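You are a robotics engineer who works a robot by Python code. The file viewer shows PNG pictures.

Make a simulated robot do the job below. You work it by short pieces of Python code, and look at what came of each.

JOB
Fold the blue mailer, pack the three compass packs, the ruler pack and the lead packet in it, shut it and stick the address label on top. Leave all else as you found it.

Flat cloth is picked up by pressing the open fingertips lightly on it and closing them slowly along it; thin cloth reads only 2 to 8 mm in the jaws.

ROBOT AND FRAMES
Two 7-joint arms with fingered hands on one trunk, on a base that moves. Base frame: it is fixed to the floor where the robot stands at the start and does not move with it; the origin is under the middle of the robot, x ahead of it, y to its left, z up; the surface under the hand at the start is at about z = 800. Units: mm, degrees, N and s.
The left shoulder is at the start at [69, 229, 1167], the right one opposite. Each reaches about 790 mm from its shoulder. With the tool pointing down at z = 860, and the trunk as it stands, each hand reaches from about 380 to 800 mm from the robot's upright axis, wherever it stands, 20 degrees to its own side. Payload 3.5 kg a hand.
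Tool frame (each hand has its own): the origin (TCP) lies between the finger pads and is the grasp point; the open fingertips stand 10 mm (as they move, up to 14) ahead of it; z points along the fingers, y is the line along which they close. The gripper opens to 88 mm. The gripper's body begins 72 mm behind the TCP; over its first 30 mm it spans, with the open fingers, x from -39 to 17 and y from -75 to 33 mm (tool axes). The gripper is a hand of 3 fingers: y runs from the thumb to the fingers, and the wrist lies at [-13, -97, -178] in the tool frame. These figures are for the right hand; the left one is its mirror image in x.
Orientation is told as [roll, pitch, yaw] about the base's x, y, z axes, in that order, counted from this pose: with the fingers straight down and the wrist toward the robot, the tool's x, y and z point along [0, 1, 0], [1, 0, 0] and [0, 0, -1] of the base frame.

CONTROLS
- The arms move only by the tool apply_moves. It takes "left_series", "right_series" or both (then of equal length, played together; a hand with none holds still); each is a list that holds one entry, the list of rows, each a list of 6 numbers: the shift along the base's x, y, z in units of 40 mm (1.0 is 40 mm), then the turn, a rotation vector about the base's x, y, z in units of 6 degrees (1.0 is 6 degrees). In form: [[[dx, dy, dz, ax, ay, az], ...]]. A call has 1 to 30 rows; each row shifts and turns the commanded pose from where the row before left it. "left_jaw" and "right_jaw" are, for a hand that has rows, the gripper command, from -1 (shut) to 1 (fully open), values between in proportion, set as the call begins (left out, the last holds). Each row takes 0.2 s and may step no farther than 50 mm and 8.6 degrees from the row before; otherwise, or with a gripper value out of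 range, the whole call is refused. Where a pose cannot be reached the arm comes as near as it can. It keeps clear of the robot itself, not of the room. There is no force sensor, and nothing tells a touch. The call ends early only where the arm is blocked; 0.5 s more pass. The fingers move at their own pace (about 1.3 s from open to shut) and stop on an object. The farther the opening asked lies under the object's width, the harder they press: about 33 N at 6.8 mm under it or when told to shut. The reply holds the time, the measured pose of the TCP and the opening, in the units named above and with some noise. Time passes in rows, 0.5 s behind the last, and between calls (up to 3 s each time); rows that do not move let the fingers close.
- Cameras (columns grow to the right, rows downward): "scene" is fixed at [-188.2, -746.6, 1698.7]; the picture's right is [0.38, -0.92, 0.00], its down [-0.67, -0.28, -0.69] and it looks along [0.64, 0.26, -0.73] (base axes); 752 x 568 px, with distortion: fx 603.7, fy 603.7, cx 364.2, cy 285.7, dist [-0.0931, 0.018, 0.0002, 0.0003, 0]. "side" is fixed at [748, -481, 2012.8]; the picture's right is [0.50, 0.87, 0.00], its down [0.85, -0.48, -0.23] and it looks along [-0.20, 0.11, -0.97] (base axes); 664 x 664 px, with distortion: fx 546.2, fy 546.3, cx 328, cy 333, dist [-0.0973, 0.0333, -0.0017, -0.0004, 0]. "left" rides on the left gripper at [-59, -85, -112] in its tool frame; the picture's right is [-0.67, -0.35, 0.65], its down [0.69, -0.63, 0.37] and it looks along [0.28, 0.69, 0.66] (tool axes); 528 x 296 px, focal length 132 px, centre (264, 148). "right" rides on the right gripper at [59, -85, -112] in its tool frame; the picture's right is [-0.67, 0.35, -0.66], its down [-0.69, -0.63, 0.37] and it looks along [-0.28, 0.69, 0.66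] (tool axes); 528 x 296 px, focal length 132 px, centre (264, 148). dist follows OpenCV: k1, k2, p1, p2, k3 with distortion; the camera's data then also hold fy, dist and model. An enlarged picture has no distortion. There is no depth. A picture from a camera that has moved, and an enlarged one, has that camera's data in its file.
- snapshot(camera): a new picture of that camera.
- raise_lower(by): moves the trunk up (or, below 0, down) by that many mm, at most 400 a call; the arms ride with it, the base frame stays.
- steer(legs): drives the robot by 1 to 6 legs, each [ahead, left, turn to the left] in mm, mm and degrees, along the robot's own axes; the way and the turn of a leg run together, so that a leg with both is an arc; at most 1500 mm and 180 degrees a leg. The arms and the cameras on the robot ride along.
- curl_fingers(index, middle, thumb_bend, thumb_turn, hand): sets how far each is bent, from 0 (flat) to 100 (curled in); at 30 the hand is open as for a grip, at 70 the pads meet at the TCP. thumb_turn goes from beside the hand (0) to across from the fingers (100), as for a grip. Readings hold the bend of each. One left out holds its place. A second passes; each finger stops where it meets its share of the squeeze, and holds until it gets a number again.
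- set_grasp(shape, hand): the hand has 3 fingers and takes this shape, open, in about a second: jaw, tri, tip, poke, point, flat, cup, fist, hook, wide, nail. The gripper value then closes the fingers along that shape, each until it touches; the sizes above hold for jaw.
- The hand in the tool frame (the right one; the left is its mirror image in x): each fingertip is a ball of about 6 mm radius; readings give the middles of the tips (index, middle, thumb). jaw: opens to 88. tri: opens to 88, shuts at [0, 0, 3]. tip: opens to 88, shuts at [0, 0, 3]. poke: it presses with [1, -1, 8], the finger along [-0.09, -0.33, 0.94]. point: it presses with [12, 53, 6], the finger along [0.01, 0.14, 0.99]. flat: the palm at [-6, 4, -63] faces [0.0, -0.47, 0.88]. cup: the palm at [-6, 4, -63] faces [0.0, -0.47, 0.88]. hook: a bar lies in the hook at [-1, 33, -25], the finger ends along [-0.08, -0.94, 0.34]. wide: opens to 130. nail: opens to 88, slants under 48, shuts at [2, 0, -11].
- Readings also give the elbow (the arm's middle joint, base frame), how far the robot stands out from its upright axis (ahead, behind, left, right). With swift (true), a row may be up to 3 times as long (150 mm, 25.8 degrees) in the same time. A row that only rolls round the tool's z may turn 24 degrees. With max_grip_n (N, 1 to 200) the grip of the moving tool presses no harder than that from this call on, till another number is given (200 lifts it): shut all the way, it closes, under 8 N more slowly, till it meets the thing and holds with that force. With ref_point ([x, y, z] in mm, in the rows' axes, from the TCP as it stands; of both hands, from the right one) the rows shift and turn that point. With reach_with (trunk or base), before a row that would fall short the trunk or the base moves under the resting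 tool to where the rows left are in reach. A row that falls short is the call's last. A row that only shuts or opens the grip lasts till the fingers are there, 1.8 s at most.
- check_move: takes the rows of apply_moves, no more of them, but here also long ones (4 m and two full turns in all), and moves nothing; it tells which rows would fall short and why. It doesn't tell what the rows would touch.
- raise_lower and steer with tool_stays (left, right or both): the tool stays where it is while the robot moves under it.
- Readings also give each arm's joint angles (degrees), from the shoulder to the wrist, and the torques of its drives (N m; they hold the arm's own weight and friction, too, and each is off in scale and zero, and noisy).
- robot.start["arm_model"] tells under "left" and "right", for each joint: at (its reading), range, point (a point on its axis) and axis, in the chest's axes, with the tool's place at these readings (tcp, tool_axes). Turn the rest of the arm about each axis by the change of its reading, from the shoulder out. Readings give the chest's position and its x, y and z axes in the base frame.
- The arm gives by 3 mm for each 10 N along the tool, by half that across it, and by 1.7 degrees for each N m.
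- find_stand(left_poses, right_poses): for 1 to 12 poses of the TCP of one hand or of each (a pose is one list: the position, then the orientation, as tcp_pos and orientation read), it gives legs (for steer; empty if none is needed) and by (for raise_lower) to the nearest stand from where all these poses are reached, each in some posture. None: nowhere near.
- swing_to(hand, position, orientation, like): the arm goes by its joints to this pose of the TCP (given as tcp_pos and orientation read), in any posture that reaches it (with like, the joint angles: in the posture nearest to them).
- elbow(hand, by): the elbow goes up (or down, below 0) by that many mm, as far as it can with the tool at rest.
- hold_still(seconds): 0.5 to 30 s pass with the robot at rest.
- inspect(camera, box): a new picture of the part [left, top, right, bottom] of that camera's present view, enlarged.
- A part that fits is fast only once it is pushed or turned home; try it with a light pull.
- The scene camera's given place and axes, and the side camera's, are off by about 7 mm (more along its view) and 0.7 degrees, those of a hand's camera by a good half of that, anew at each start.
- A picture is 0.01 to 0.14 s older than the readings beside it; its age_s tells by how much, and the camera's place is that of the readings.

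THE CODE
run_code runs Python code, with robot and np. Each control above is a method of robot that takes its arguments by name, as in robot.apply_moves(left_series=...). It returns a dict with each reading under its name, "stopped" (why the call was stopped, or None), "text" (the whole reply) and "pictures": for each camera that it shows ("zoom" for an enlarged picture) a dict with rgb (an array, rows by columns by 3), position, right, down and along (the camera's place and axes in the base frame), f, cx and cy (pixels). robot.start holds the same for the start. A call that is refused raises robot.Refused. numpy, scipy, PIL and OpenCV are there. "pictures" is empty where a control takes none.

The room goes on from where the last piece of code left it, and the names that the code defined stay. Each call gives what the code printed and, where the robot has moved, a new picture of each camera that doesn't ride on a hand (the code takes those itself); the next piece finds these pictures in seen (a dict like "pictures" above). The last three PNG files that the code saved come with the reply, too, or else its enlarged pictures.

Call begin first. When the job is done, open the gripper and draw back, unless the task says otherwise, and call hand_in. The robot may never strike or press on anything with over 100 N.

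Request:
begin()

```text
The code runs in /workdir/runs/start0.
clock: 0.0
left_tcp_pos: [404.4, -29.6, 1177.6]
left_orientation: [0.2, 0.0, 0.1]
left_grip_width: 87.6
left_shape: jaw
left_bend: [30.0, 30.0, 30.0, 97.0]
left_fingertips: [[-4.7, 49.4, 2.4], [9.4, 50.6, 2.0], [0.1, -50.0, 0.7]]
left_joint angles: [158.3, 42.5, -105.8, 108.6, 131.2, -78.7, 113.0]
left_joint torques: [7.49, 4.21, 2.8, -4.86, -0.25, -0.11, 0.05]
left_elbow: [221.9, 252.4, 1428.7]
right_tcp_pos: [400.6, -417.5, 968.5]
right_orientation: [-0.1, 0.0, -0.1]
right_grip_width: 87.7
right_shape: jaw
right_bend: [30.0, 30.0, 30.0, 97.0]
right_fingertips: [[5.2, 48.5, 1.9], [-8.9, 50.1, 4.2], [0.0, -50.0, 0.6]]
right_joint angles: [3.9, 142.6, -28.8, 128.2, 63.6, -6.2, 74.6]
right_joint torques: [4.6, 8.08, 2.24, -3.28, -0.07, 0.12, 0.04]
right_elbow: [106.1, -433.1, 1360.1]
trunk travel left (down, up): [-215.0, 240.0]
robot x, y, heading: [0.2, 1.4, -0.0]
stands out: [468.0, 230.0, 314.0, 507.0]
chest position: [18.5, -0.8, 1136.9]
chest axes: [[0.988, 0.0002, -0.1547], [0.0, 1.0, 0.0014], [0.1547, -0.0014, 0.988]]
at 0 s; pictures: scene, side
```

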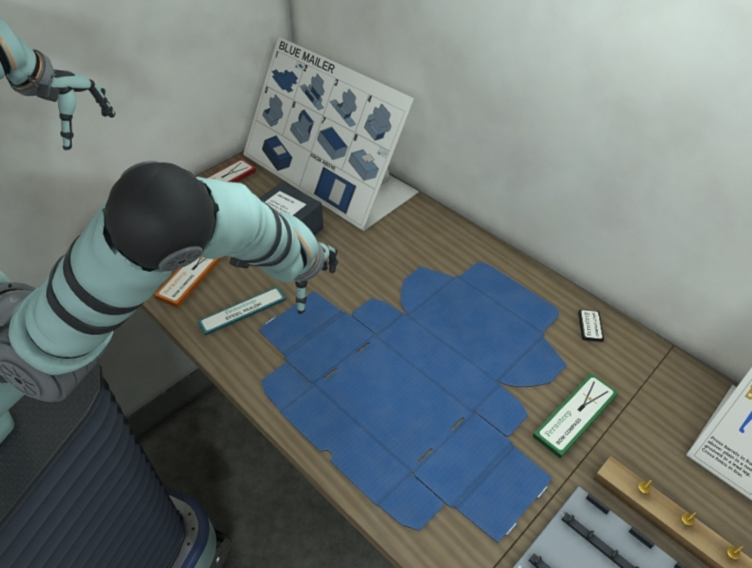

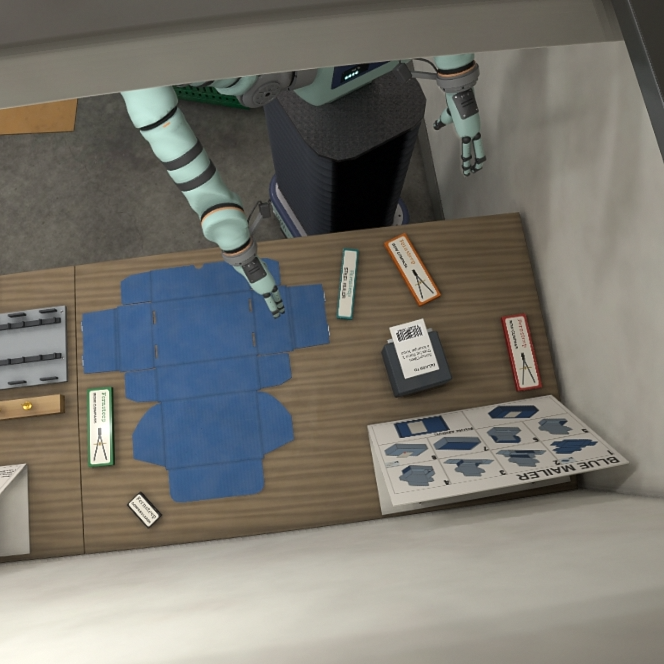

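```python
import json
from PIL import Image
print(robot.start.keys())
print(robot.start["arm_model"])
for k,v in robot.start['pictures'].items():
    print(k,{a:b for a,b in v.items() if a!='rgb'})
r=robot.inspect(camera='scene',box=[235,25,425,235])
print({a:b for a,b in r['pictures']['zoom'].items() if a!='rgb'}, r['pictures']['zoom']['rgb'].shape)
r=robot.inspect(camera='side',box=[360,380,640,520])
r=robot.inspect(camera='side',box=[60,240,350,530])
```

```text
dict_keys(['stopped', 'text', 'clock', 'left_tcp_pos', 'left_orientation', 'left_grip_width', 'left_shape', 'left_bend', 'left_fingertips', 'left_joint angles', 'left_joint torques', 'left_elbow', 'right_tcp_pos', 'right_orientation', 'right_grip_width', 'right_shape', 'right_bend', 'right_fingertips', 'right_joint angles', 'right_joint torques', 'right_elbow', 'trunk travel left (down, up)', 'robot x, y, heading', 'stands out', 'chest position', 'chest axes', 'pictures', 'arm_model'])
{'left': {'at': [158.32, 42.5, -105.75, 108.56, 131.16, -78.73, 113.01], 'range': [[-66.0, 170.0], [-23.0, 147.0], [-147.0, 147.0], [2.0, 144.0], [-164.0, 164.0], [-164.0, 164.0], [-172.0, 172.0]], 'point': [[37.3, 174.6, 0.7], [44.6, 230.7, 37.3], [74.6, 245.3, 121.3], [156.2, 252.9, 317.6], [194.4, 164.9, 317.4], [248.3, -13.7, 262.5], [287.9, -13.8, 224.3]], 'axis': [[0.0005, -0.9557, -0.2942], [-0.9301, -0.1085, 0.351], [-0.3319, -0.1614, -0.9294], [0.8524, 0.3707, -0.3688], [-0.2774, 0.9184, 0.282], [-0.9135, 0.3381, -0.2262], [-0.7191, 0.0013, 0.6949]], 'slides': [False, False, False, False, False, False, False], 'tcp': [371.8, -26.7, 102.0], 'tool_axes': [[0.0001, 1.0, -0.0018], [0.9877, 0.0002, 0.1561], [0.1561, -0.0018, -0.9877]]}, 'right': {'at': [3.92, 142.62, -28.76, 128.19, 63.61, -6.21, 74.63], 'range': [[-66.0, 170.0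], [-23.0, 147.0], [-147.0, 147.0], [2.0, 144.0], [-164.0, 164.0], [-164.0, 164.0], [-172.0, 172.0]], 'point': [[37.2, -171.4, 1.1], [38.6, -238.8, 1.3], [34.8, -293.6, 73.0], [52.1, -431.9, 233.7], [134.5, -444.1, 186.1], [277.2, -427.0, 55.3], [316.8, -427.1, 17.0]], 'axis': [[-0.0009, -0.9549, 0.2968], [-0.9975, -0.0201, -0.0675], [-0.0415, -0.6063, 0.7941], [0.4301, 0.7065, 0.562], [0.7345, 0.0881, -0.6729], [0.9401, -0.2287, 0.2529], [0.7187, -0.0016, -0.6953]], 'slides': [False, False, False, False, False, False, False], 'tcp': [400.6, -414.7, -105.4], 'tool_axes': [[-0.0003, 1.0, -0.0025], [0.9878, 0.0007, 0.1555], [0.1555, -0.0025, -0.9878]]}}
scene {'position': array([-188.2, -746.6, 1698.7]), 'right': array([ 0.3828, -0.9238,  0.    ]), 'down': array([-0.6707, -0.2779, -0.6877]), 'along': array([ 0.6353,  0.2632, -0.726 ]), 'f': 603.7, 'cx': 364.2, 'cy': 285.7, 'fy': 603.7, 'dist': array([-0.0931,  0.018 ,  0.0002,  0.0003,  0.    ]), 'model': 'radial', 'age_s': 0.042}
right {'position': array([ 316.3, -358.3, 1079.7]), 'right': array([ 0.3499, -0.67  ,  0.6548]), 'down': array([-0.629 , -0.6859, -0.3658]), 'along': array([ 0.6941, -0.2839, -0.6615]), 'f': 132.3, 'cx': 264.0, 'cy': 148.0, 'age_s': 0.031}
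left {'position': array([ 317.8,  -87.6, 1290.3]), 'right': array([-0.348 , -0.6694, -0.6565]), 'down': array([-0.6294,  0.6857, -0.3656]), 'along': array([ 0.6949,  0.2858, -0.6599]), 'f': 132.3, 'cx': 264.0, 'cy': 148.0, 'age_s': 0.047}
side {'position': array([ 748. , -481. , 2012.8]), 'right': array([0.4963, 0.8682, 0.    ]), 'down': array([ 0.8456, -0.4834, -0.2266]), 'along': array([-0.1968,  0.1125, -0.974 ]), 'f': 546.2, 'cx': 328.0, 'cy': 333.0, 'fy': 546.3, 'dist': array([-0.0973,  0.0333, -0.0017, -0.0004,  0.    ]), 'model': 'radial', 'age_s': 0.033}
{'position': array([-188.2, -746.6, 1698.7]), 'right': array([ 0.3828, -0.9238,  0.    ]), 'down': array([-0.6707, -0.2779, -0.6877]), 'along': array([ 0.6353,  0.2632, -0.726 ]), 'f': 1586.4, 'cx': 468.2, 'cy': 700.5, 'age_s': 0.042} (567, 752, 3)
at 0 s; pictures: 002_zoom.png, 003_zoom.png, 004_zoom.png
```

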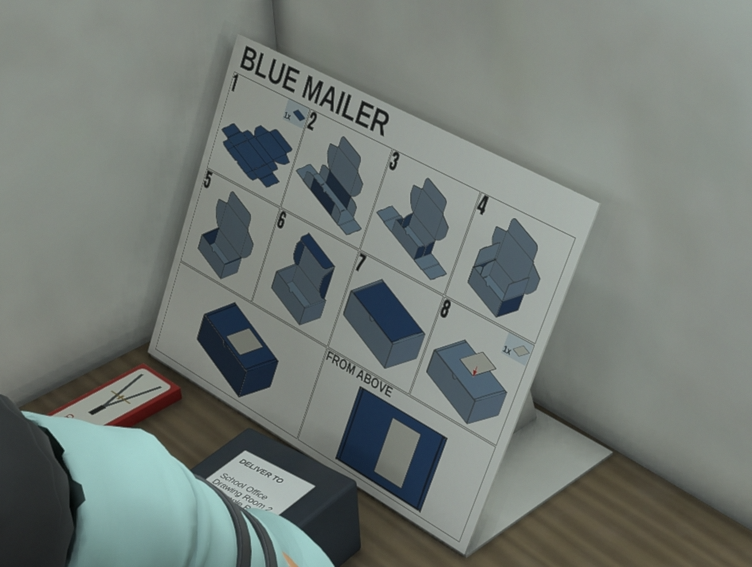

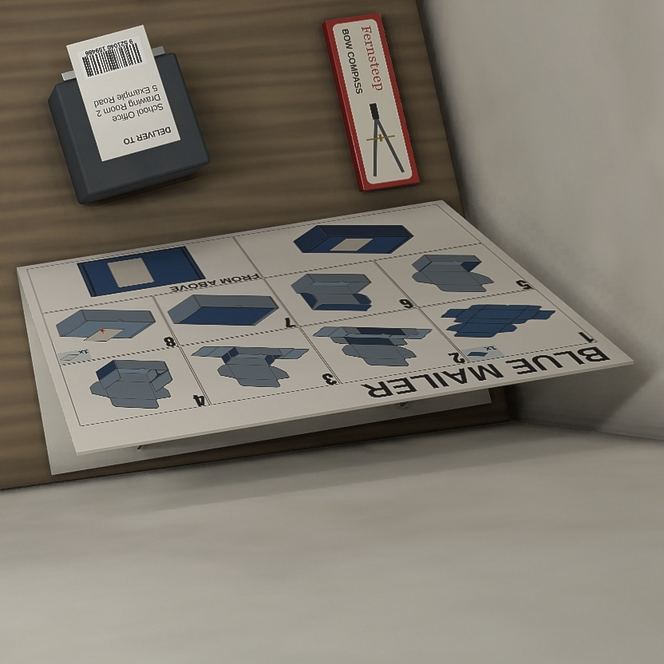

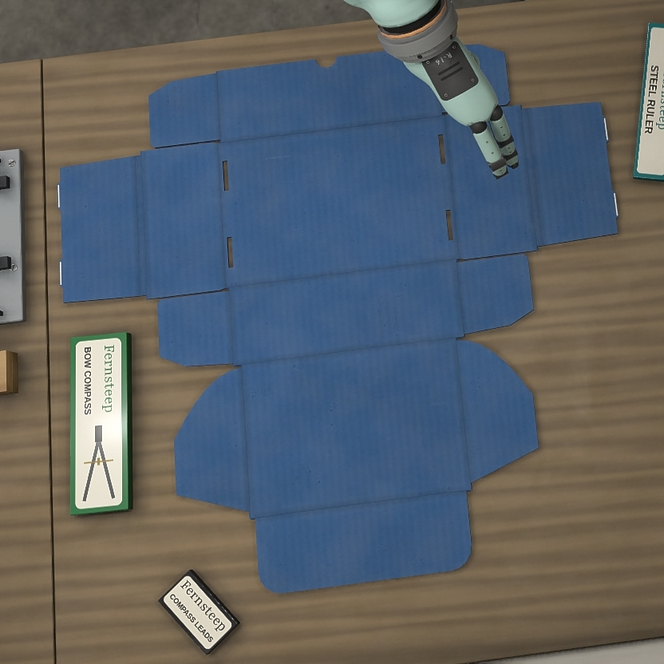

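```python
r=robot.inspect(camera='scene',box=[258,48,358,123])
r=robot.inspect(camera='scene',box=[315,70,415,145])
r=robot.inspect(camera='scene',box=[245,90,345,175])
```

```text
at 0 s; pictures: 005_zoom.png, 006_zoom.png, 007_zoom.png
```

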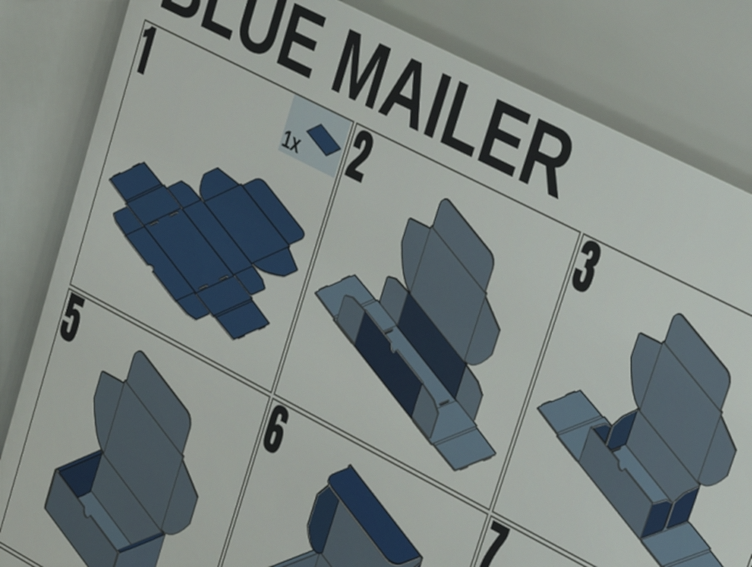

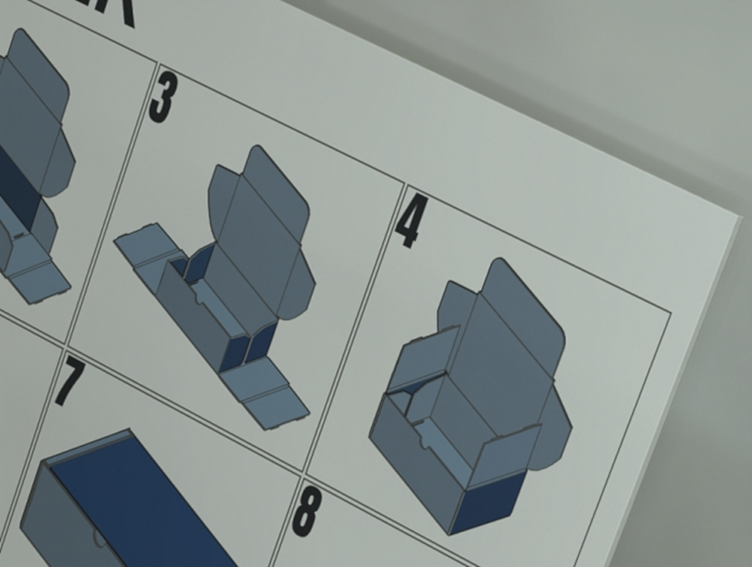

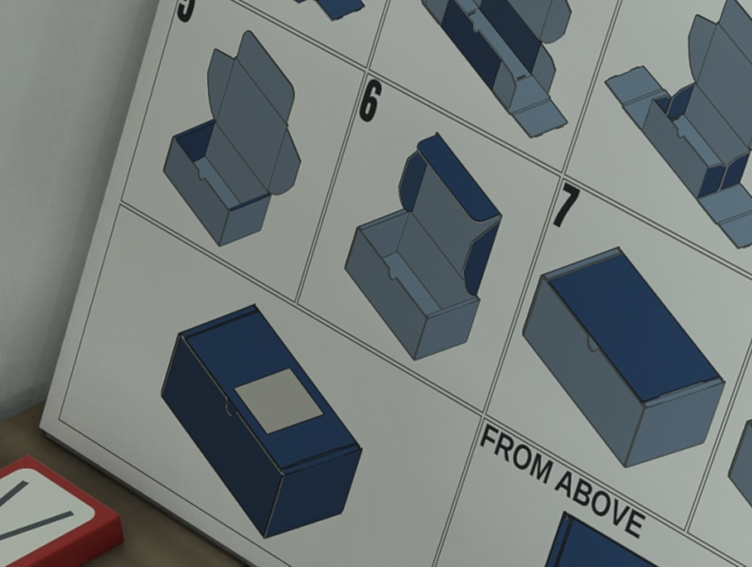

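```python
r=robot.inspect(camera='scene',box=[300,120,420,220])
r=robot.inspect(camera='side',box=[365,305,475,415])
r=robot.inspect(camera='side',box=[320,210,560,420])
```

```text
at 0 s; pictures: 008_zoom.png, 009_zoom.png, 010_zoom.png
```

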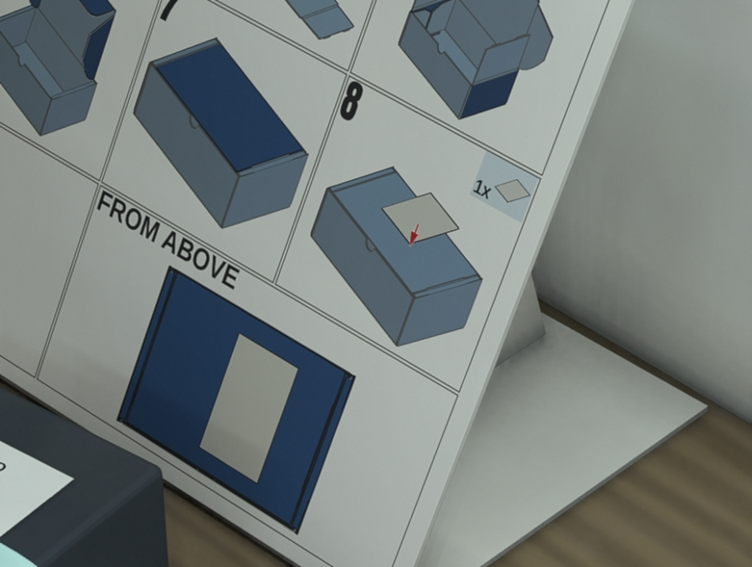

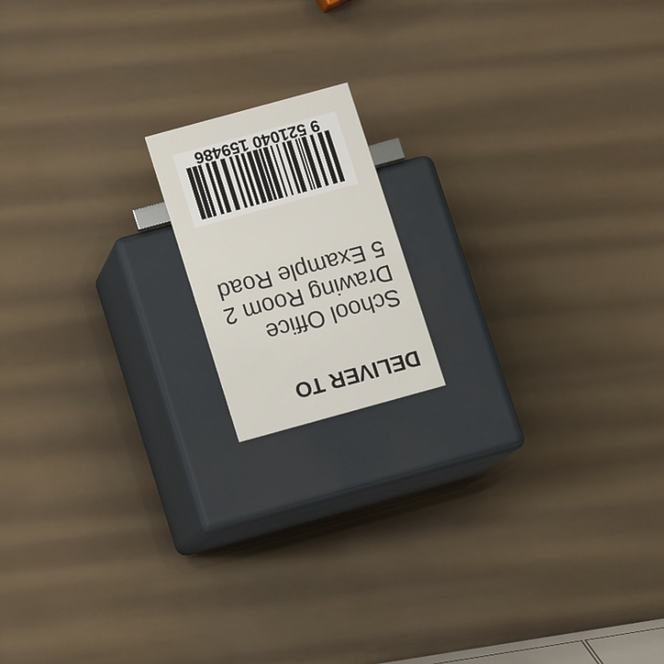

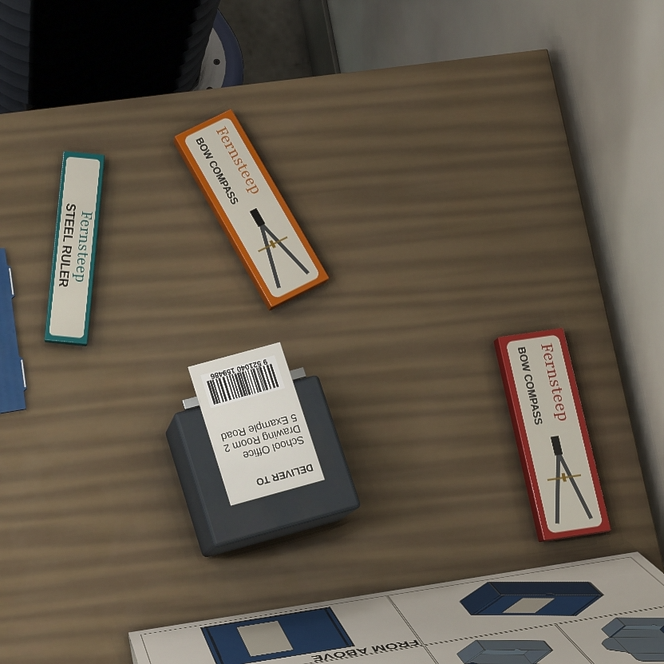

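```python
import cv2, numpy as np
from PIL import Image, ImageDraw
from scipy.spatial.transform import Rotation as Rot
np.set_printoptions(precision=1,suppress=True,linewidth=160)
def ray(c,u,v):
    fy=c.get('fy',c['f'])
    if 'dist' in c and c['dist'] is not None:
        K=np.array([[c['f'],0,c['cx']],[0,fy,c['cy']],[0,0,1.]])
        p=cv2.undistortPoints(np.array([[[u,v]]],float),K,np.array(c['dist'],float))[0,0]
    else: p=np.array([(u-c['cx'])/c['f'],(v-c['cy'])/fy])
    d=np.array(c['along'])+p[0]*np.array(c['right'])+p[1]*np.array(c['down'])
    return np.array(c['position'],float),d/np.linalg.norm(d)
def onz(c,u,v,z=800):
    o,d=ray(c,u,v); return o+d*(z-o[2])/d[2]
def proj(c,P):
    P=np.atleast_2d(np.array(P,float))-np.array(c['position'])
    z=P@np.array(c['along']); x=P@np.array(c['right'])/z; y=P@np.array(c['down'])/z
    if 'dist' in c and c['dist'] is not None:
        k1,k2,p1,p2,k3=c['dist']; r2=x*x+y*y; s=1+k1*r2+k2*r2**2+k3*r2**3
        x,y=x*s+2*p1*x*y+p2*(r2+2*x*x), y*s+p1*(r2+2*y*y)+2*p2*x*y
    return np.stack([c['cx']+c['f']*x,c['cy']+c.get('fy',c['f'])*y],1)
def tri(*obs):
    A=np.zeros((3,3));b=np.zeros(3);rs=[]
    for c,u,v in obs:
        o,d=ray(c,u,v);M=np.eye(3)-np.outer(d,d);A+=M;b+=M@o;rs.append((o,M))
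    p=np.linalg.solve(A,b);return p,[round(float(np.linalg.norm(M@(p-o))),1) for o,M in rs]
def zoom(cam,box):
    return robot.inspect(camera=cam,box=[int(b) for b in box])['pictures']['zoom']
S0=robot.start['pictures']['scene'];D0=robot.start['pictures']['side']
zs=zoom('side',[60,240,350,530])
zc=zoom('scene',[245,255,585,555])
for n,(u,v) in dict(baseFR=(219,141),baseFL=(447,115),baseBR=(229,289),baseBL=(457,260),lidR=(236,366),lidL=(464,337),tuckR=(250,518),tuckL=(472,490),fr=(217,71),sideRf=(61,168),sideRb=(64,303),sideLf=(601,101),sideLb=(619,234)).items():
    print(n,onz(zs,u,v))
for n,(u,v) in dict(e1=(0,277),e2=(520,212),e3=(0,562),e4=(385,518),s1=(76,266),s2=(84,553)).items():
    print(n,onz(D0,u,v))
```

```text
baseFR [ 233.3 -661.9  800. ]
baseFL [ 326.3 -442.1  800. ]
baseBR [ 379.7 -720.6  800. ]
baseBL [ 468.  -505.8  800. ]
lidR [ 453.5 -748.3  800. ]
lidL [ 541.  -536.7  800. ]
tuckR [ 593.3 -800.5  800. ]
tuckL [ 677.  -600.6  800. ]
fr [ 162.6 -630.5  800. ]
sideRf [ 178.4 -816.9  800. ]
sideRb [ 309.8 -871.7  800. ]
sideLf [ 393.1 -294.3  800. ]
sideLb [ 526.5 -348.9  800. ]
e1 [  -9.9 -960.1  800. ]
e2 [472.7 217.  800. ]
e3 [  593.7 -1212.1   800. ]
e4 [ 916.5 -436.8  800. ]
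s1 [  60.6 -783.7  800. ]
s2 [  665.  -1037.8   800. ]
at 0 s; pictures: 011_zoom.png, 012_zoom.png
```

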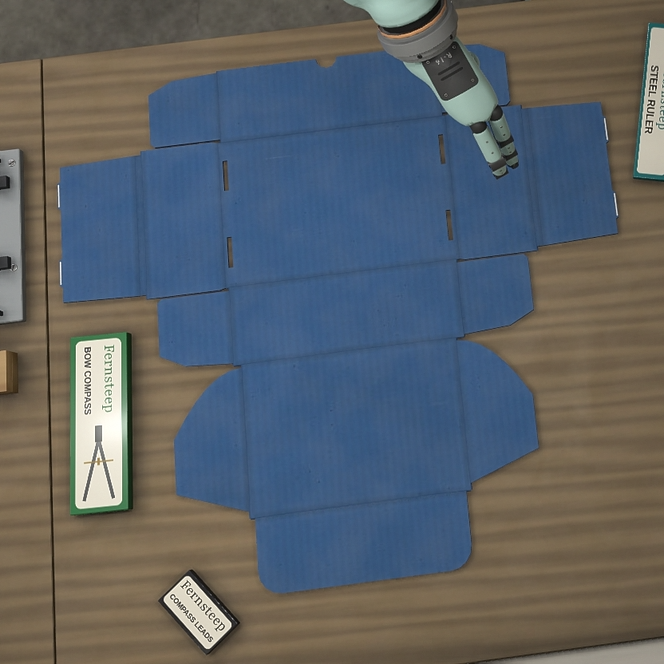

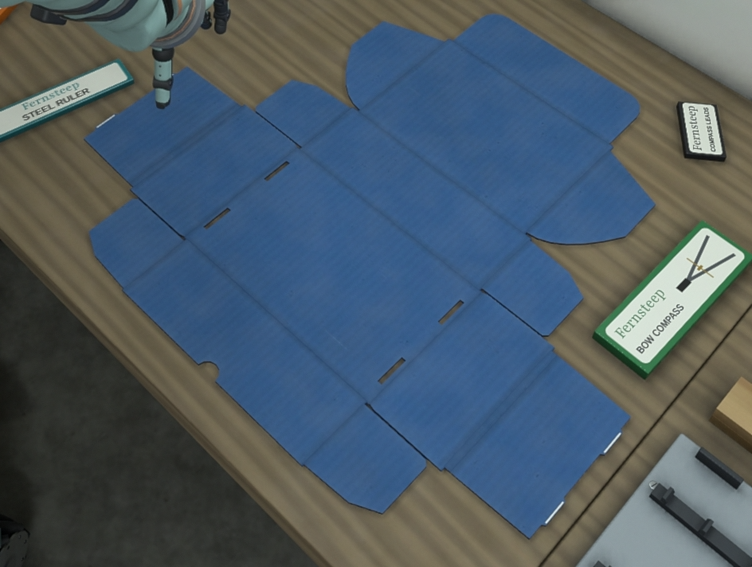

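```python
M=dict(baseFR=((219,141),(367,403)),baseFL=((447,115),(185,238)),baseBR=((229,289),(481,290)),baseBL=((457,260),(301,147)),lidR=((236,366),(527,233)),sideRf=((61,168),(529,539)),sideRb=((64,303),(630,416)),sideLf=((601,101),(85,139)),sideLb=((619,234),(188,68)))
for n,(a,b) in M.items():
    print(n,tri((zs,*a),(zc,*b)),onz(zc,*b))
for h in('left','right'):
    p=robot.snapshot(camera=h)['pictures'][h]
    Image.fromarray(p['rgb']).resize((1056,592),Image.LANCZOS).save(f'{h}.png')
```

```text
baseFR (array([ 240.1, -654.7,  818.8]), [4.6, 4.6]) [ 247.9 -648.2  800. ]
baseFL (array([ 331.2, -439.2,  817.9]), [3.7, 3.7]) [ 340.8 -429.3  800. ]
baseBR (array([ 384.2, -713.4,  817.3]), [3.8, 3.8]) [ 394.2 -709.1  800. ]
baseBL (array([ 472.1, -501.6,  822.9]), [3.9, 3.9]) [ 488.3 -491.2  800. ]
lidR (array([ 458.1, -738.4,  822.7]), [4.9, 4.9]) [ 473.1 -733.4  800. ]
sideRf (array([ 184.3, -808.2,  814.3]), [4.7, 4.7]) [ 188.9 -804.5  800. ]
sideRb (array([ 315.1, -862. ,  816. ]), [4.4, 4.4]) [ 322.8 -859.7  800. ]
sideLf (array([ 398. , -294.3,  821.9]), [3.6, 3.6]) [ 411.9 -279.1  800. ]
sideLb (array([ 528.8, -347.5,  820. ]), [3.9, 3.9]) [ 544.3 -334.4  800. ]
at 0 s; pictures: left.png, right.png
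```

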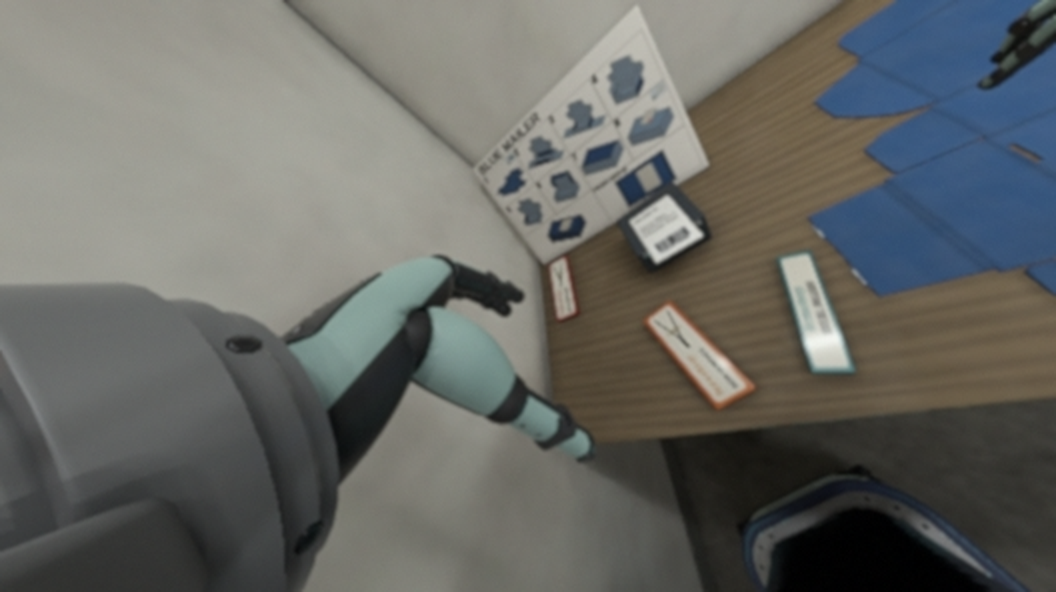

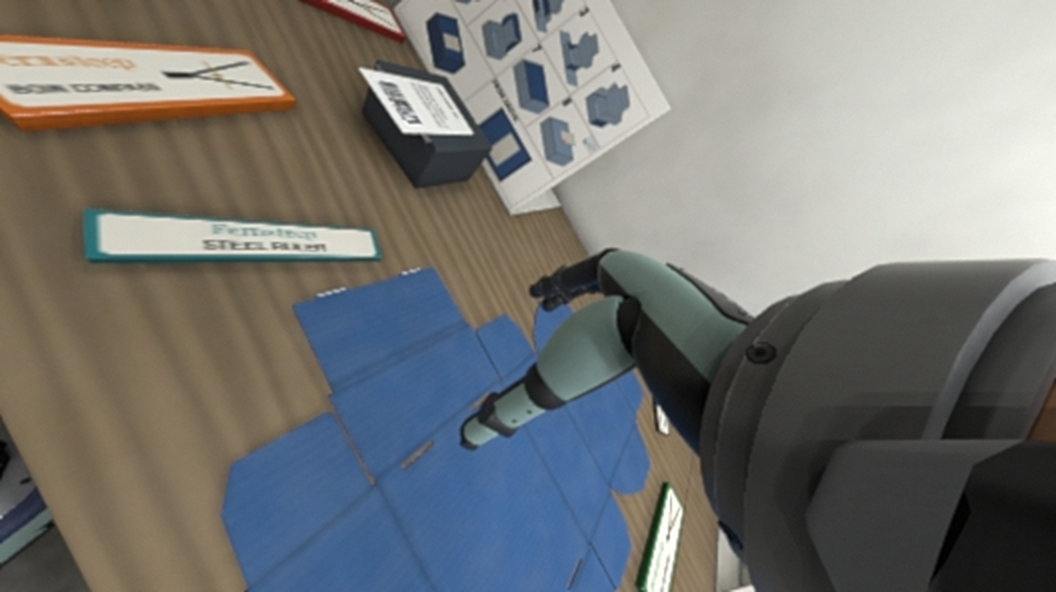

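```python
th0=np.radians(-22.3)
def T(p): 
    c,s=np.cos(th0),np.sin(th0); return np.array([c*p[0]+s*p[1],-s*p[0]+c*p[1],p[2]])
for n,(u,v,z) in dict(crate1=(240,109,0),crate2=(178,98,0),crate3=(240,109,150),mat1=(75,130,0),mat2=(0,134,0),baseL=(408,220,100),baseR=(270,200,100),wall=(443,215,0)).items():
    print(n,T(onz(D0,u,v,z)))
z=zoom('side',[0,40,480,300])
z=zoom('scene',[0,300,420,568])
```

```text
crate1 [-609.1 -345.     0. ]
crate2 [-703.7 -606.5    0. ]
crate3 [-498.5 -331.3  150. ]
mat1 [ -613.6 -1058.7     0. ]
mat2 [ -647.9 -1392.3    -0. ]
baseL [ 35.8 255.2 100. ]
baseR [-114.6 -256.   100. ]
wall [-12.2 420.9   0. ]
at 0 s; pictures: 015_zoom.png, 016_zoom.png
```

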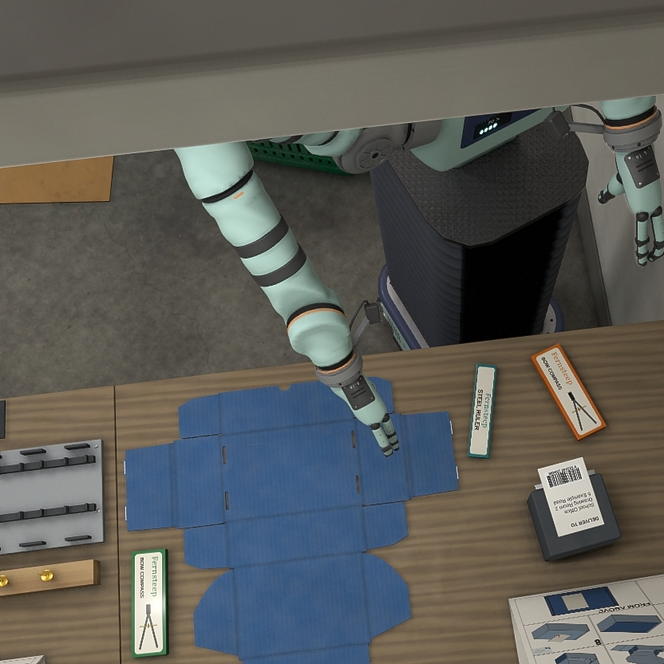

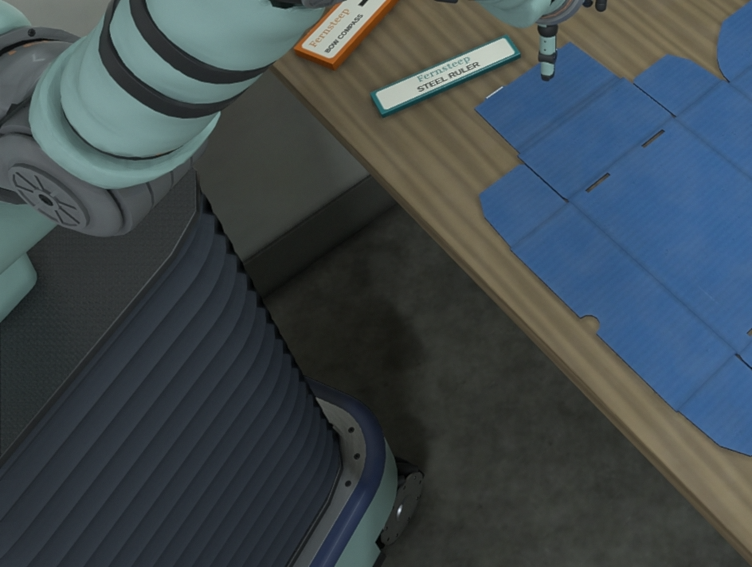

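```python
RT=Rot.from_euler('z',th0).as_matrix()   # T -> base
R0=np.array([[0,1,0],[1,0,0],[0,0,-1.]]).T
def B(p): return RT@np.array(p,float)
def Tt(p): return RT.T@np.array(p,float)
def ori(r=0,p=0,y=0): return Rot.from_euler('xyz',[r,p,y],degrees=True).as_matrix()@R0
def rz(a): return Rot.from_euler('z',a,degrees=True).as_matrix()
def ry(a): return Rot.from_euler('y',a,degrees=True).as_matrix()
def rx(a): return Rot.from_euler('x',a,degrees=True).as_matrix()
def eul(R): return Rot.from_matrix(R@R0.T).as_euler('xyz',degrees=True)
last=dict(robot.start)
def upd(r):
    global last
    last=r
    if r.get('stopped'): print('STOPPED:',r['stopped'])
    return r
def pose(h,r=None):
    r=r or last
    return Tt(r[h+'_tcp_pos']),RT.T@ori(*r[h+'_orientation'])
def tips(h,r=None):
    r=r or last; p,R=pose(h,r); return p+np.array(r[h+'_fingertips'])@R.T
def st():
    for h in('left','right'):
        p,R=pose(h);print(h,p,eul(R),'w',last[h+'_grip_width'],last[h+'_shape'],'J',last[h+'_joint angles'],'elb',Tt(last[h+'_elbow']))
    x=last['robot x, y, heading'];print('robot',Tt([x[0],x[1],0])[:2],round(x[2]-np.degrees(th0),1),'trunk',last['trunk travel left (down, up)'],'t',last['clock'])
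d=B([0,-200,0])
r=upd(robot.steer(legs=[[float(d[0]),float(d[1]),0],[0,0,-22.3],[0,-195,0]]))
print(r['text']);st()
```

```text
clock: 4.6
left_tcp_pos: [209.1, -552.7, 1178.1]
left_orientation: [0.1, 0.1, -22.7]
left_grip_width: 87.6
left_shape: jaw
left_bend: [30.0, 30.0, 30.0, 97.0]
left_fingertips: [[-4.7, 49.4, 2.4], [9.4, 50.6, 2.0], [0.1, -50.0, 0.7]]
left_joint angles: [158.3, 42.6, -105.8, 108.5, 131.2, -78.8, 112.9]
left_joint torques: [7.32, 4.41, 2.52, -4.66, -0.36, -0.02, 0.03]
left_elbow: [149.1, -222.4, 1426.0]
right_tcp_pos: [56.4, -907.7, 966.2]
right_orientation: [0.1, 0.1, -22.5]
right_grip_width: 87.8
right_shape: jaw
right_bend: [30.0, 30.0, 30.0, 97.0]
right_fingertips: [[5.2, 48.5, 1.9], [-8.9, 50.1, 4.2], [0.0, -50.0, 0.6]]
right_joint angles: [3.8, 142.8, -28.7, 128.2, 63.7, -6.1, 74.6]
right_joint torques: [4.73, 8.44, 2.23, -3.37, 0.03, 0.08, 0.09]
right_elbow: [-218.9, -809.6, 1358.4]
trunk travel left (down, up): [-215.0, 240.0]
robot x, y, heading: [-151.6, -367.2, -22.7]
stands out: [468.0, 252.0, 313.0, 507.0]
chest position: [-136.8, -376.7, 1136.9]
chest axes: [[0.9124, -0.379, -0.1547], [0.3839, 0.9234, 0.0021], [0.1421, -0.0613, 0.988]]
left [ 403.2 -432.  1178.1] [ 0.1  0.1 -0.4] w 87.6 jaw J [158.3, 42.6, -105.8, 108.5, 131.2, -78.8, 112.9] elb [ 222.3 -149.2 1426. ]
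right [ 396.6 -818.4  966.2] [ 0.1  0.1 -0.2] w 87.8 jaw J [3.8, 142.8, -28.7, 128.2, 63.7, -6.1, 74.6] elb [ 104.7 -832.1 1358.4]
robot [  -0.9 -397.3] -0.4 trunk [-215.0, 240.0] t 4.6
at 5 s; pictures: scene, side
```

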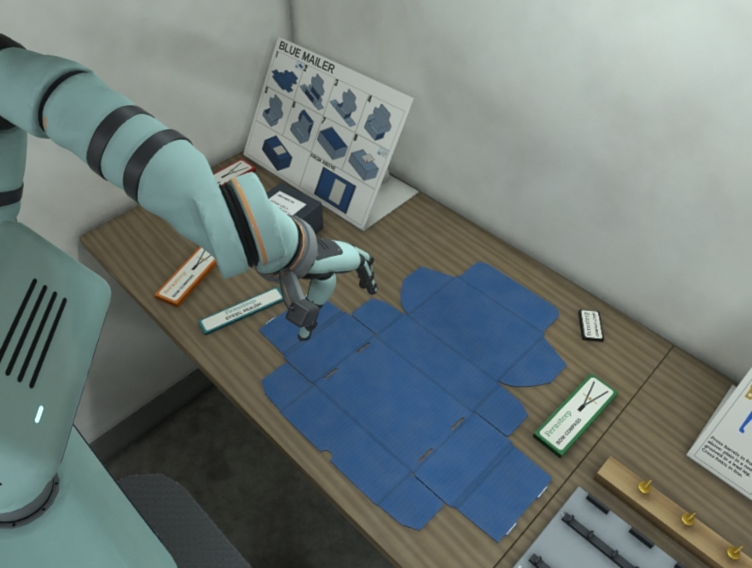

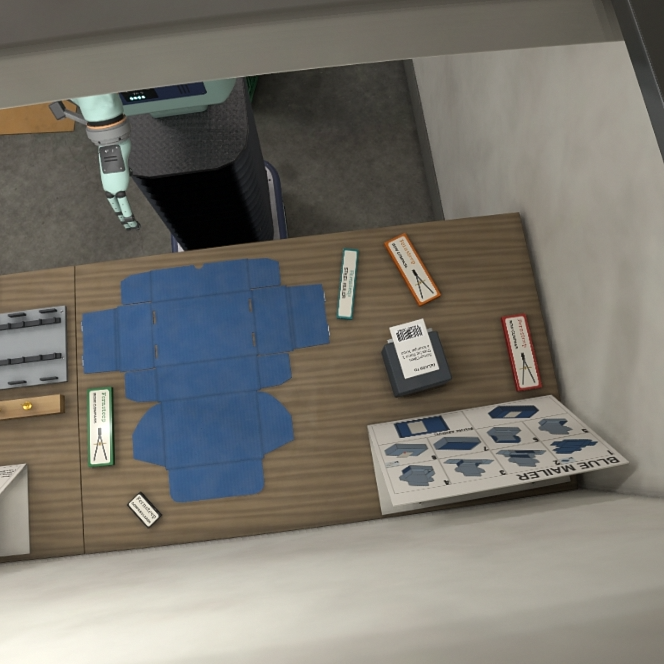

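```python
from scipy.spatial.transform import Slerp
H=('left','right')
def meas(n=6):
    rs=[robot.check_move(right_series=[[[0,0,0,0,0,0]]]) for i in range(1)]
    return rs
r=robot.check_move(right_series=[[[0,0,0,0,0,0]]]);print(r.keys(),r['text'])
for i in range(4):
    r=robot.snapshot(camera='right');print(r['right_tcp_pos'],r['right_orientation'],r['left_tcp_pos'],r['robot x, y, heading'],r['clock'],r['pictures']['right']['position'])
```

```text
dict_keys(['stopped', 'text', 'every row is in reach', 'right fingertips at the last pose, as now bent (base frame)', 'pictures']) every row is in reach
right fingertips at the last pose, as now bent (base frame): [[103.0, -920.0, 967.0], [99.0, -933.0, 966.0], [10.0, -887.0, 968.0]]
Traceback (most recent call last):
  File "code8", line 9, in <module>
    r=robot.snapshot(camera='right');print(r['right_tcp_pos'],r['right_orientation'],r['left_tcp_pos'],r['robot x, y, heading'],r['clock'],r['pictures']['right']['position'])
                                           ~^^^^^^^^^^^^^^^^^
KeyError: 'right_tcp_pos'
at 5 s; pictures: scene, side
```

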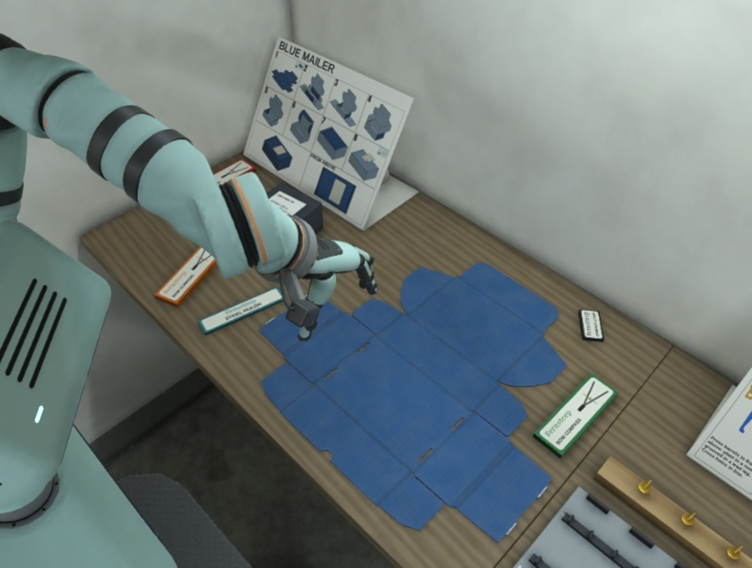

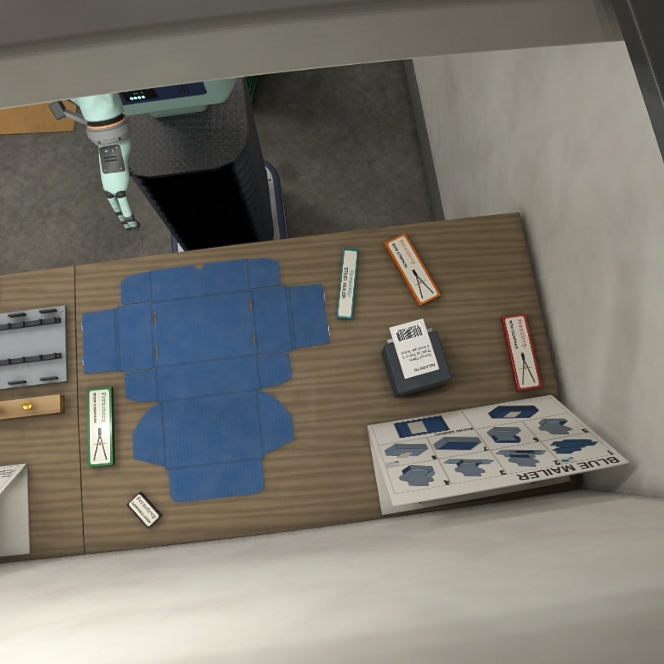

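```python
cmd={}
def avg(n=4):
    rs=[upd(robot.hold_still(seconds=0.5)) for i in range(n)]
    out={}
    for h in H:
        ps=[pose(h,r) for r in rs]
        out[h]=(np.mean([p for p,R in ps],0),Rot.from_matrix([R for p,R in ps]).mean().as_matrix(),np.std([p for p,R in ps],0))
    return out
def sync(hs=H,n=4):
    a=avg(n)
    for h in hs: cmd[h]=(a[h][0],a[h][1])
    return a
def interp(a,b,n):
    dr=Rot.from_matrix(b[1]@a[1].T).as_rotvec()
    return [(a[0]+(b[0]-a[0])*k/n,Rot.from_rotvec(dr*k/n).as_matrix()@a[1]) for k in range(1,n+1)]
def nsteps(a,b,v,w):
    return max(1,int(np.ceil(max(np.linalg.norm(b[0]-a[0])/v,np.degrees(Rot.from_matrix(b[1]@a[1].T).magnitude())/w)-1e-6)))
def torows(a,seq):
    rows=[]
    for b in seq:
        d=B(b[0]-a[0])/40; rv=B(np.degrees(Rot.from_matrix(b[1]@a[1].T).as_rotvec()))/6
        rows.append([float(x) for x in (*d,*rv)]); a=b
    return rows
class Short(Exception): pass
def play(seqs,jaw=None,**kw):
    n=max(len(s) for s in seqs.values())
    seqs={h:list(s)+[s[-1]]*(n-len(s)) for h,s in seqs.items()}
    for i in range(0,n,30):
        args=dict(kw)
        for h,s in seqs.items():
            args[h+'_series']=[torows(cmd[h],s[i:i+30])]
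            if jaw and h in jaw and i==0: args[h+'_jaw']=float(jaw[h])
        r=upd(robot.apply_moves(**args))
        for h,s in seqs.items(): cmd[h]=s[i:i+30][-1]
        if r['stopped'] or 'short' in r['text']:
            print(r['text'][-600:]); 
            for h in seqs: cmd[h]=pose(h)
            raise Short()
    return r
def fix(h,t,prev=None):
    prev=prev or cmd[h]
    if isinstance(t,tuple) and len(t)==2: 
        return (prev[0] if t[0] is None else np.array(t[0],float), prev[1] if t[1] is None else t[1])
    return (np.array(t,float),prev[1])
def plan(tg,v=30,w=7):
    # tg: {hand:[waypoints]}
    cur={h:cmd[h] for h in tg}; seqs={h:[] for h in tg}
    for k in range(max(len(x) for x in tg.values())):
        nx={h:(fix(h,tg[h][k],cur[h]) if k<len(tg[h]) else cur[h]) for h in tg}
        n=max(nsteps(cur[h],nx[h],v,w) for h in tg)
        for h in tg: seqs[h]+=interp(cur[h],nx[h],n)
        cur=nx
    return seqs
def go(L=None,R=None,v=30,w=7,jaw=None,**kw):
    tg={}
    if L is not None: tg['left']=L
    if R is not None: tg['right']=R
    return play(plan(tg,v,w),jaw,**kw)
def chk(L=None,R=None):
    tg={}
    if L is not None: tg['left']=L
    if R is not None: tg['right']=R
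    s=plan(tg,45,8)
    n=len(list(s.values())[0])
    if n>30: s=plan(tg,4000,180)
    r=robot.check_move(**{h+'_series':[torows(cmd[h],s[h])] for h in s});print(r['text'])
def shape(h,s): return upd(robot.set_grasp(shape=s,hand=h))
def jaw(h,g,n=1,**kw): return play({h:[cmd[h]]*n},{h:g},**kw)
def err():
    for h in H:
        p,R=pose(h);print(h,'at',p,'err',p-cmd[h][0],np.degrees(Rot.from_matrix(R@cmd[h][1].T).as_rotvec()),'w',last[h+'_grip_width'])
a=sync(n=8);print(a)
chk(L=[([520,-250,1100],ori()),([520,-250,900],ori())],R=[([520,-560,900],ori())])
```

```text
{'left': (array([ 403.5, -430.4, 1178.2]), array([[ 0.,  1., -0.],
       [ 1., -0.,  0.],
       [ 0., -0., -1.]]), array([0.2, 0.8, 0.1])), 'right': (array([ 396.8, -817. ,  967.6]), array([[ 0.,  1., -0.],
       [ 1., -0.,  0.],
       [ 0., -0., -1.]]), array([0.1, 0.7, 0.9]))}
every row is in reach
left fingertips at the last pose, as now bent (base frame): [[428.0, -450.0, 899.0], [435.0, -438.0, 898.0], [339.0, -409.0, 900.0]]
right fingertips at the last pose, as now bent (base frame): [[314.0, -729.0, 899.0], [310.0, -742.0, 899.0], [221.0, -696.0, 900.0]]
at 9 s; pictures: scene, side
```

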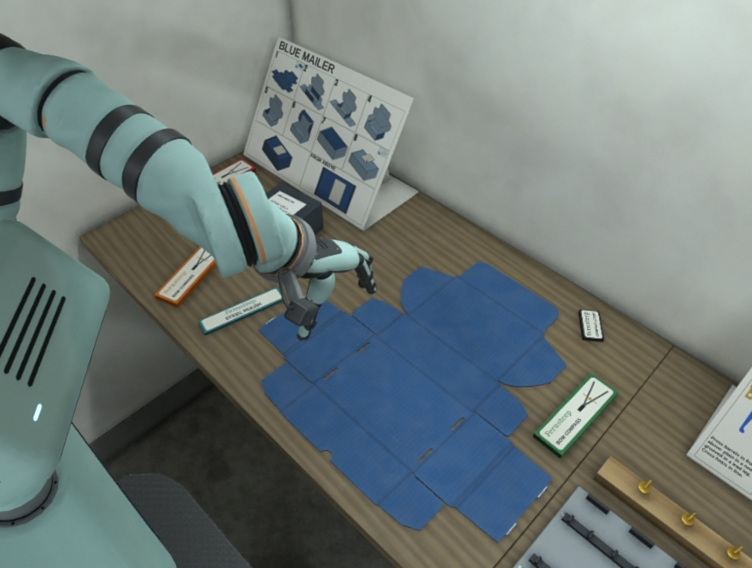

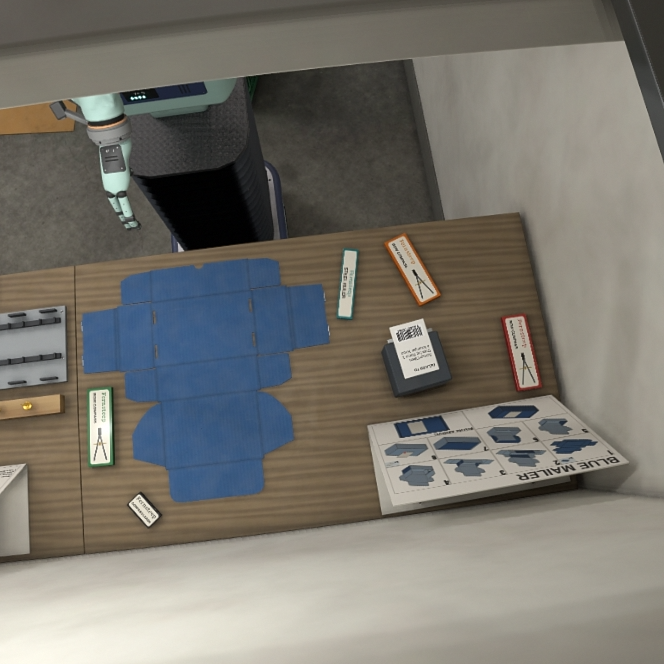

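```python
go(L=[([520,-250,1100],ori()),([520,-250,900],ori())],R=[([520,-560,968],ori()),([520,-560,900],ori())],v=40)
err();st()
shape('right','nail');jaw('right',-0.3)
print(last['right_fingertips'],last['right_bend'],last['right_grip_width'])
def around(cam,P,half):
    c=S0 if cam=='scene' else D0
    u,v=proj(c,B(P))[0]; W,Hh=(752,568) if cam=='scene' else (664,664)
    hv=half*Hh/W
    u=min(max(u,half),W-half);v=min(max(v,hv),Hh-hv)
    return zoom(cam,[u-half,v-hv,u+half,v+hv])
z1=around('scene',[520,-560,920],65)
z2=zoom('right',[220,100,340,190])
z3=around('side',[520,-400,900],130)
```

```text
left at [ 519.3 -250.9  900.3] err [-0.7 -0.9  0.3] [-0.2 -0.1  0.2] w 87.6
right at [ 519.3 -559.9  902.9] err [-0.7  0.1  2.9] [ 0.   0.1 -0.2] w 87.8
left [ 519.3 -250.9  900.3] [-0.2 -0.1  0.2] w 87.6 jaw J [110.1, 58.2, -114.7, 116.6, 65.9, -62.3, 119.6] elb [ 327.4  -18.2 1247.5]
right [ 519.3 -559.9  902.9] [ 0.   0.1 -0.2] w 87.8 jaw J [57.2, 52.0, -47.4, 116.0, 70.6, -103.6, 97.8] elb [ 283.1 -823.9 1036. ]
robot [  -0.9 -396.9] -0.4 trunk [-215.0, 240.0] t 13.0
[[2.4, 16.9, -12.2], [-7.0, -2.6, -40.0], [0.7, -18.6, -12.2]] [71.0, 93.0, 49.0, 100.0] 28.2
at 16 s; pictures: scene, side, 035_zoom.png, 036_zoom.png, 037_zoom.png
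```

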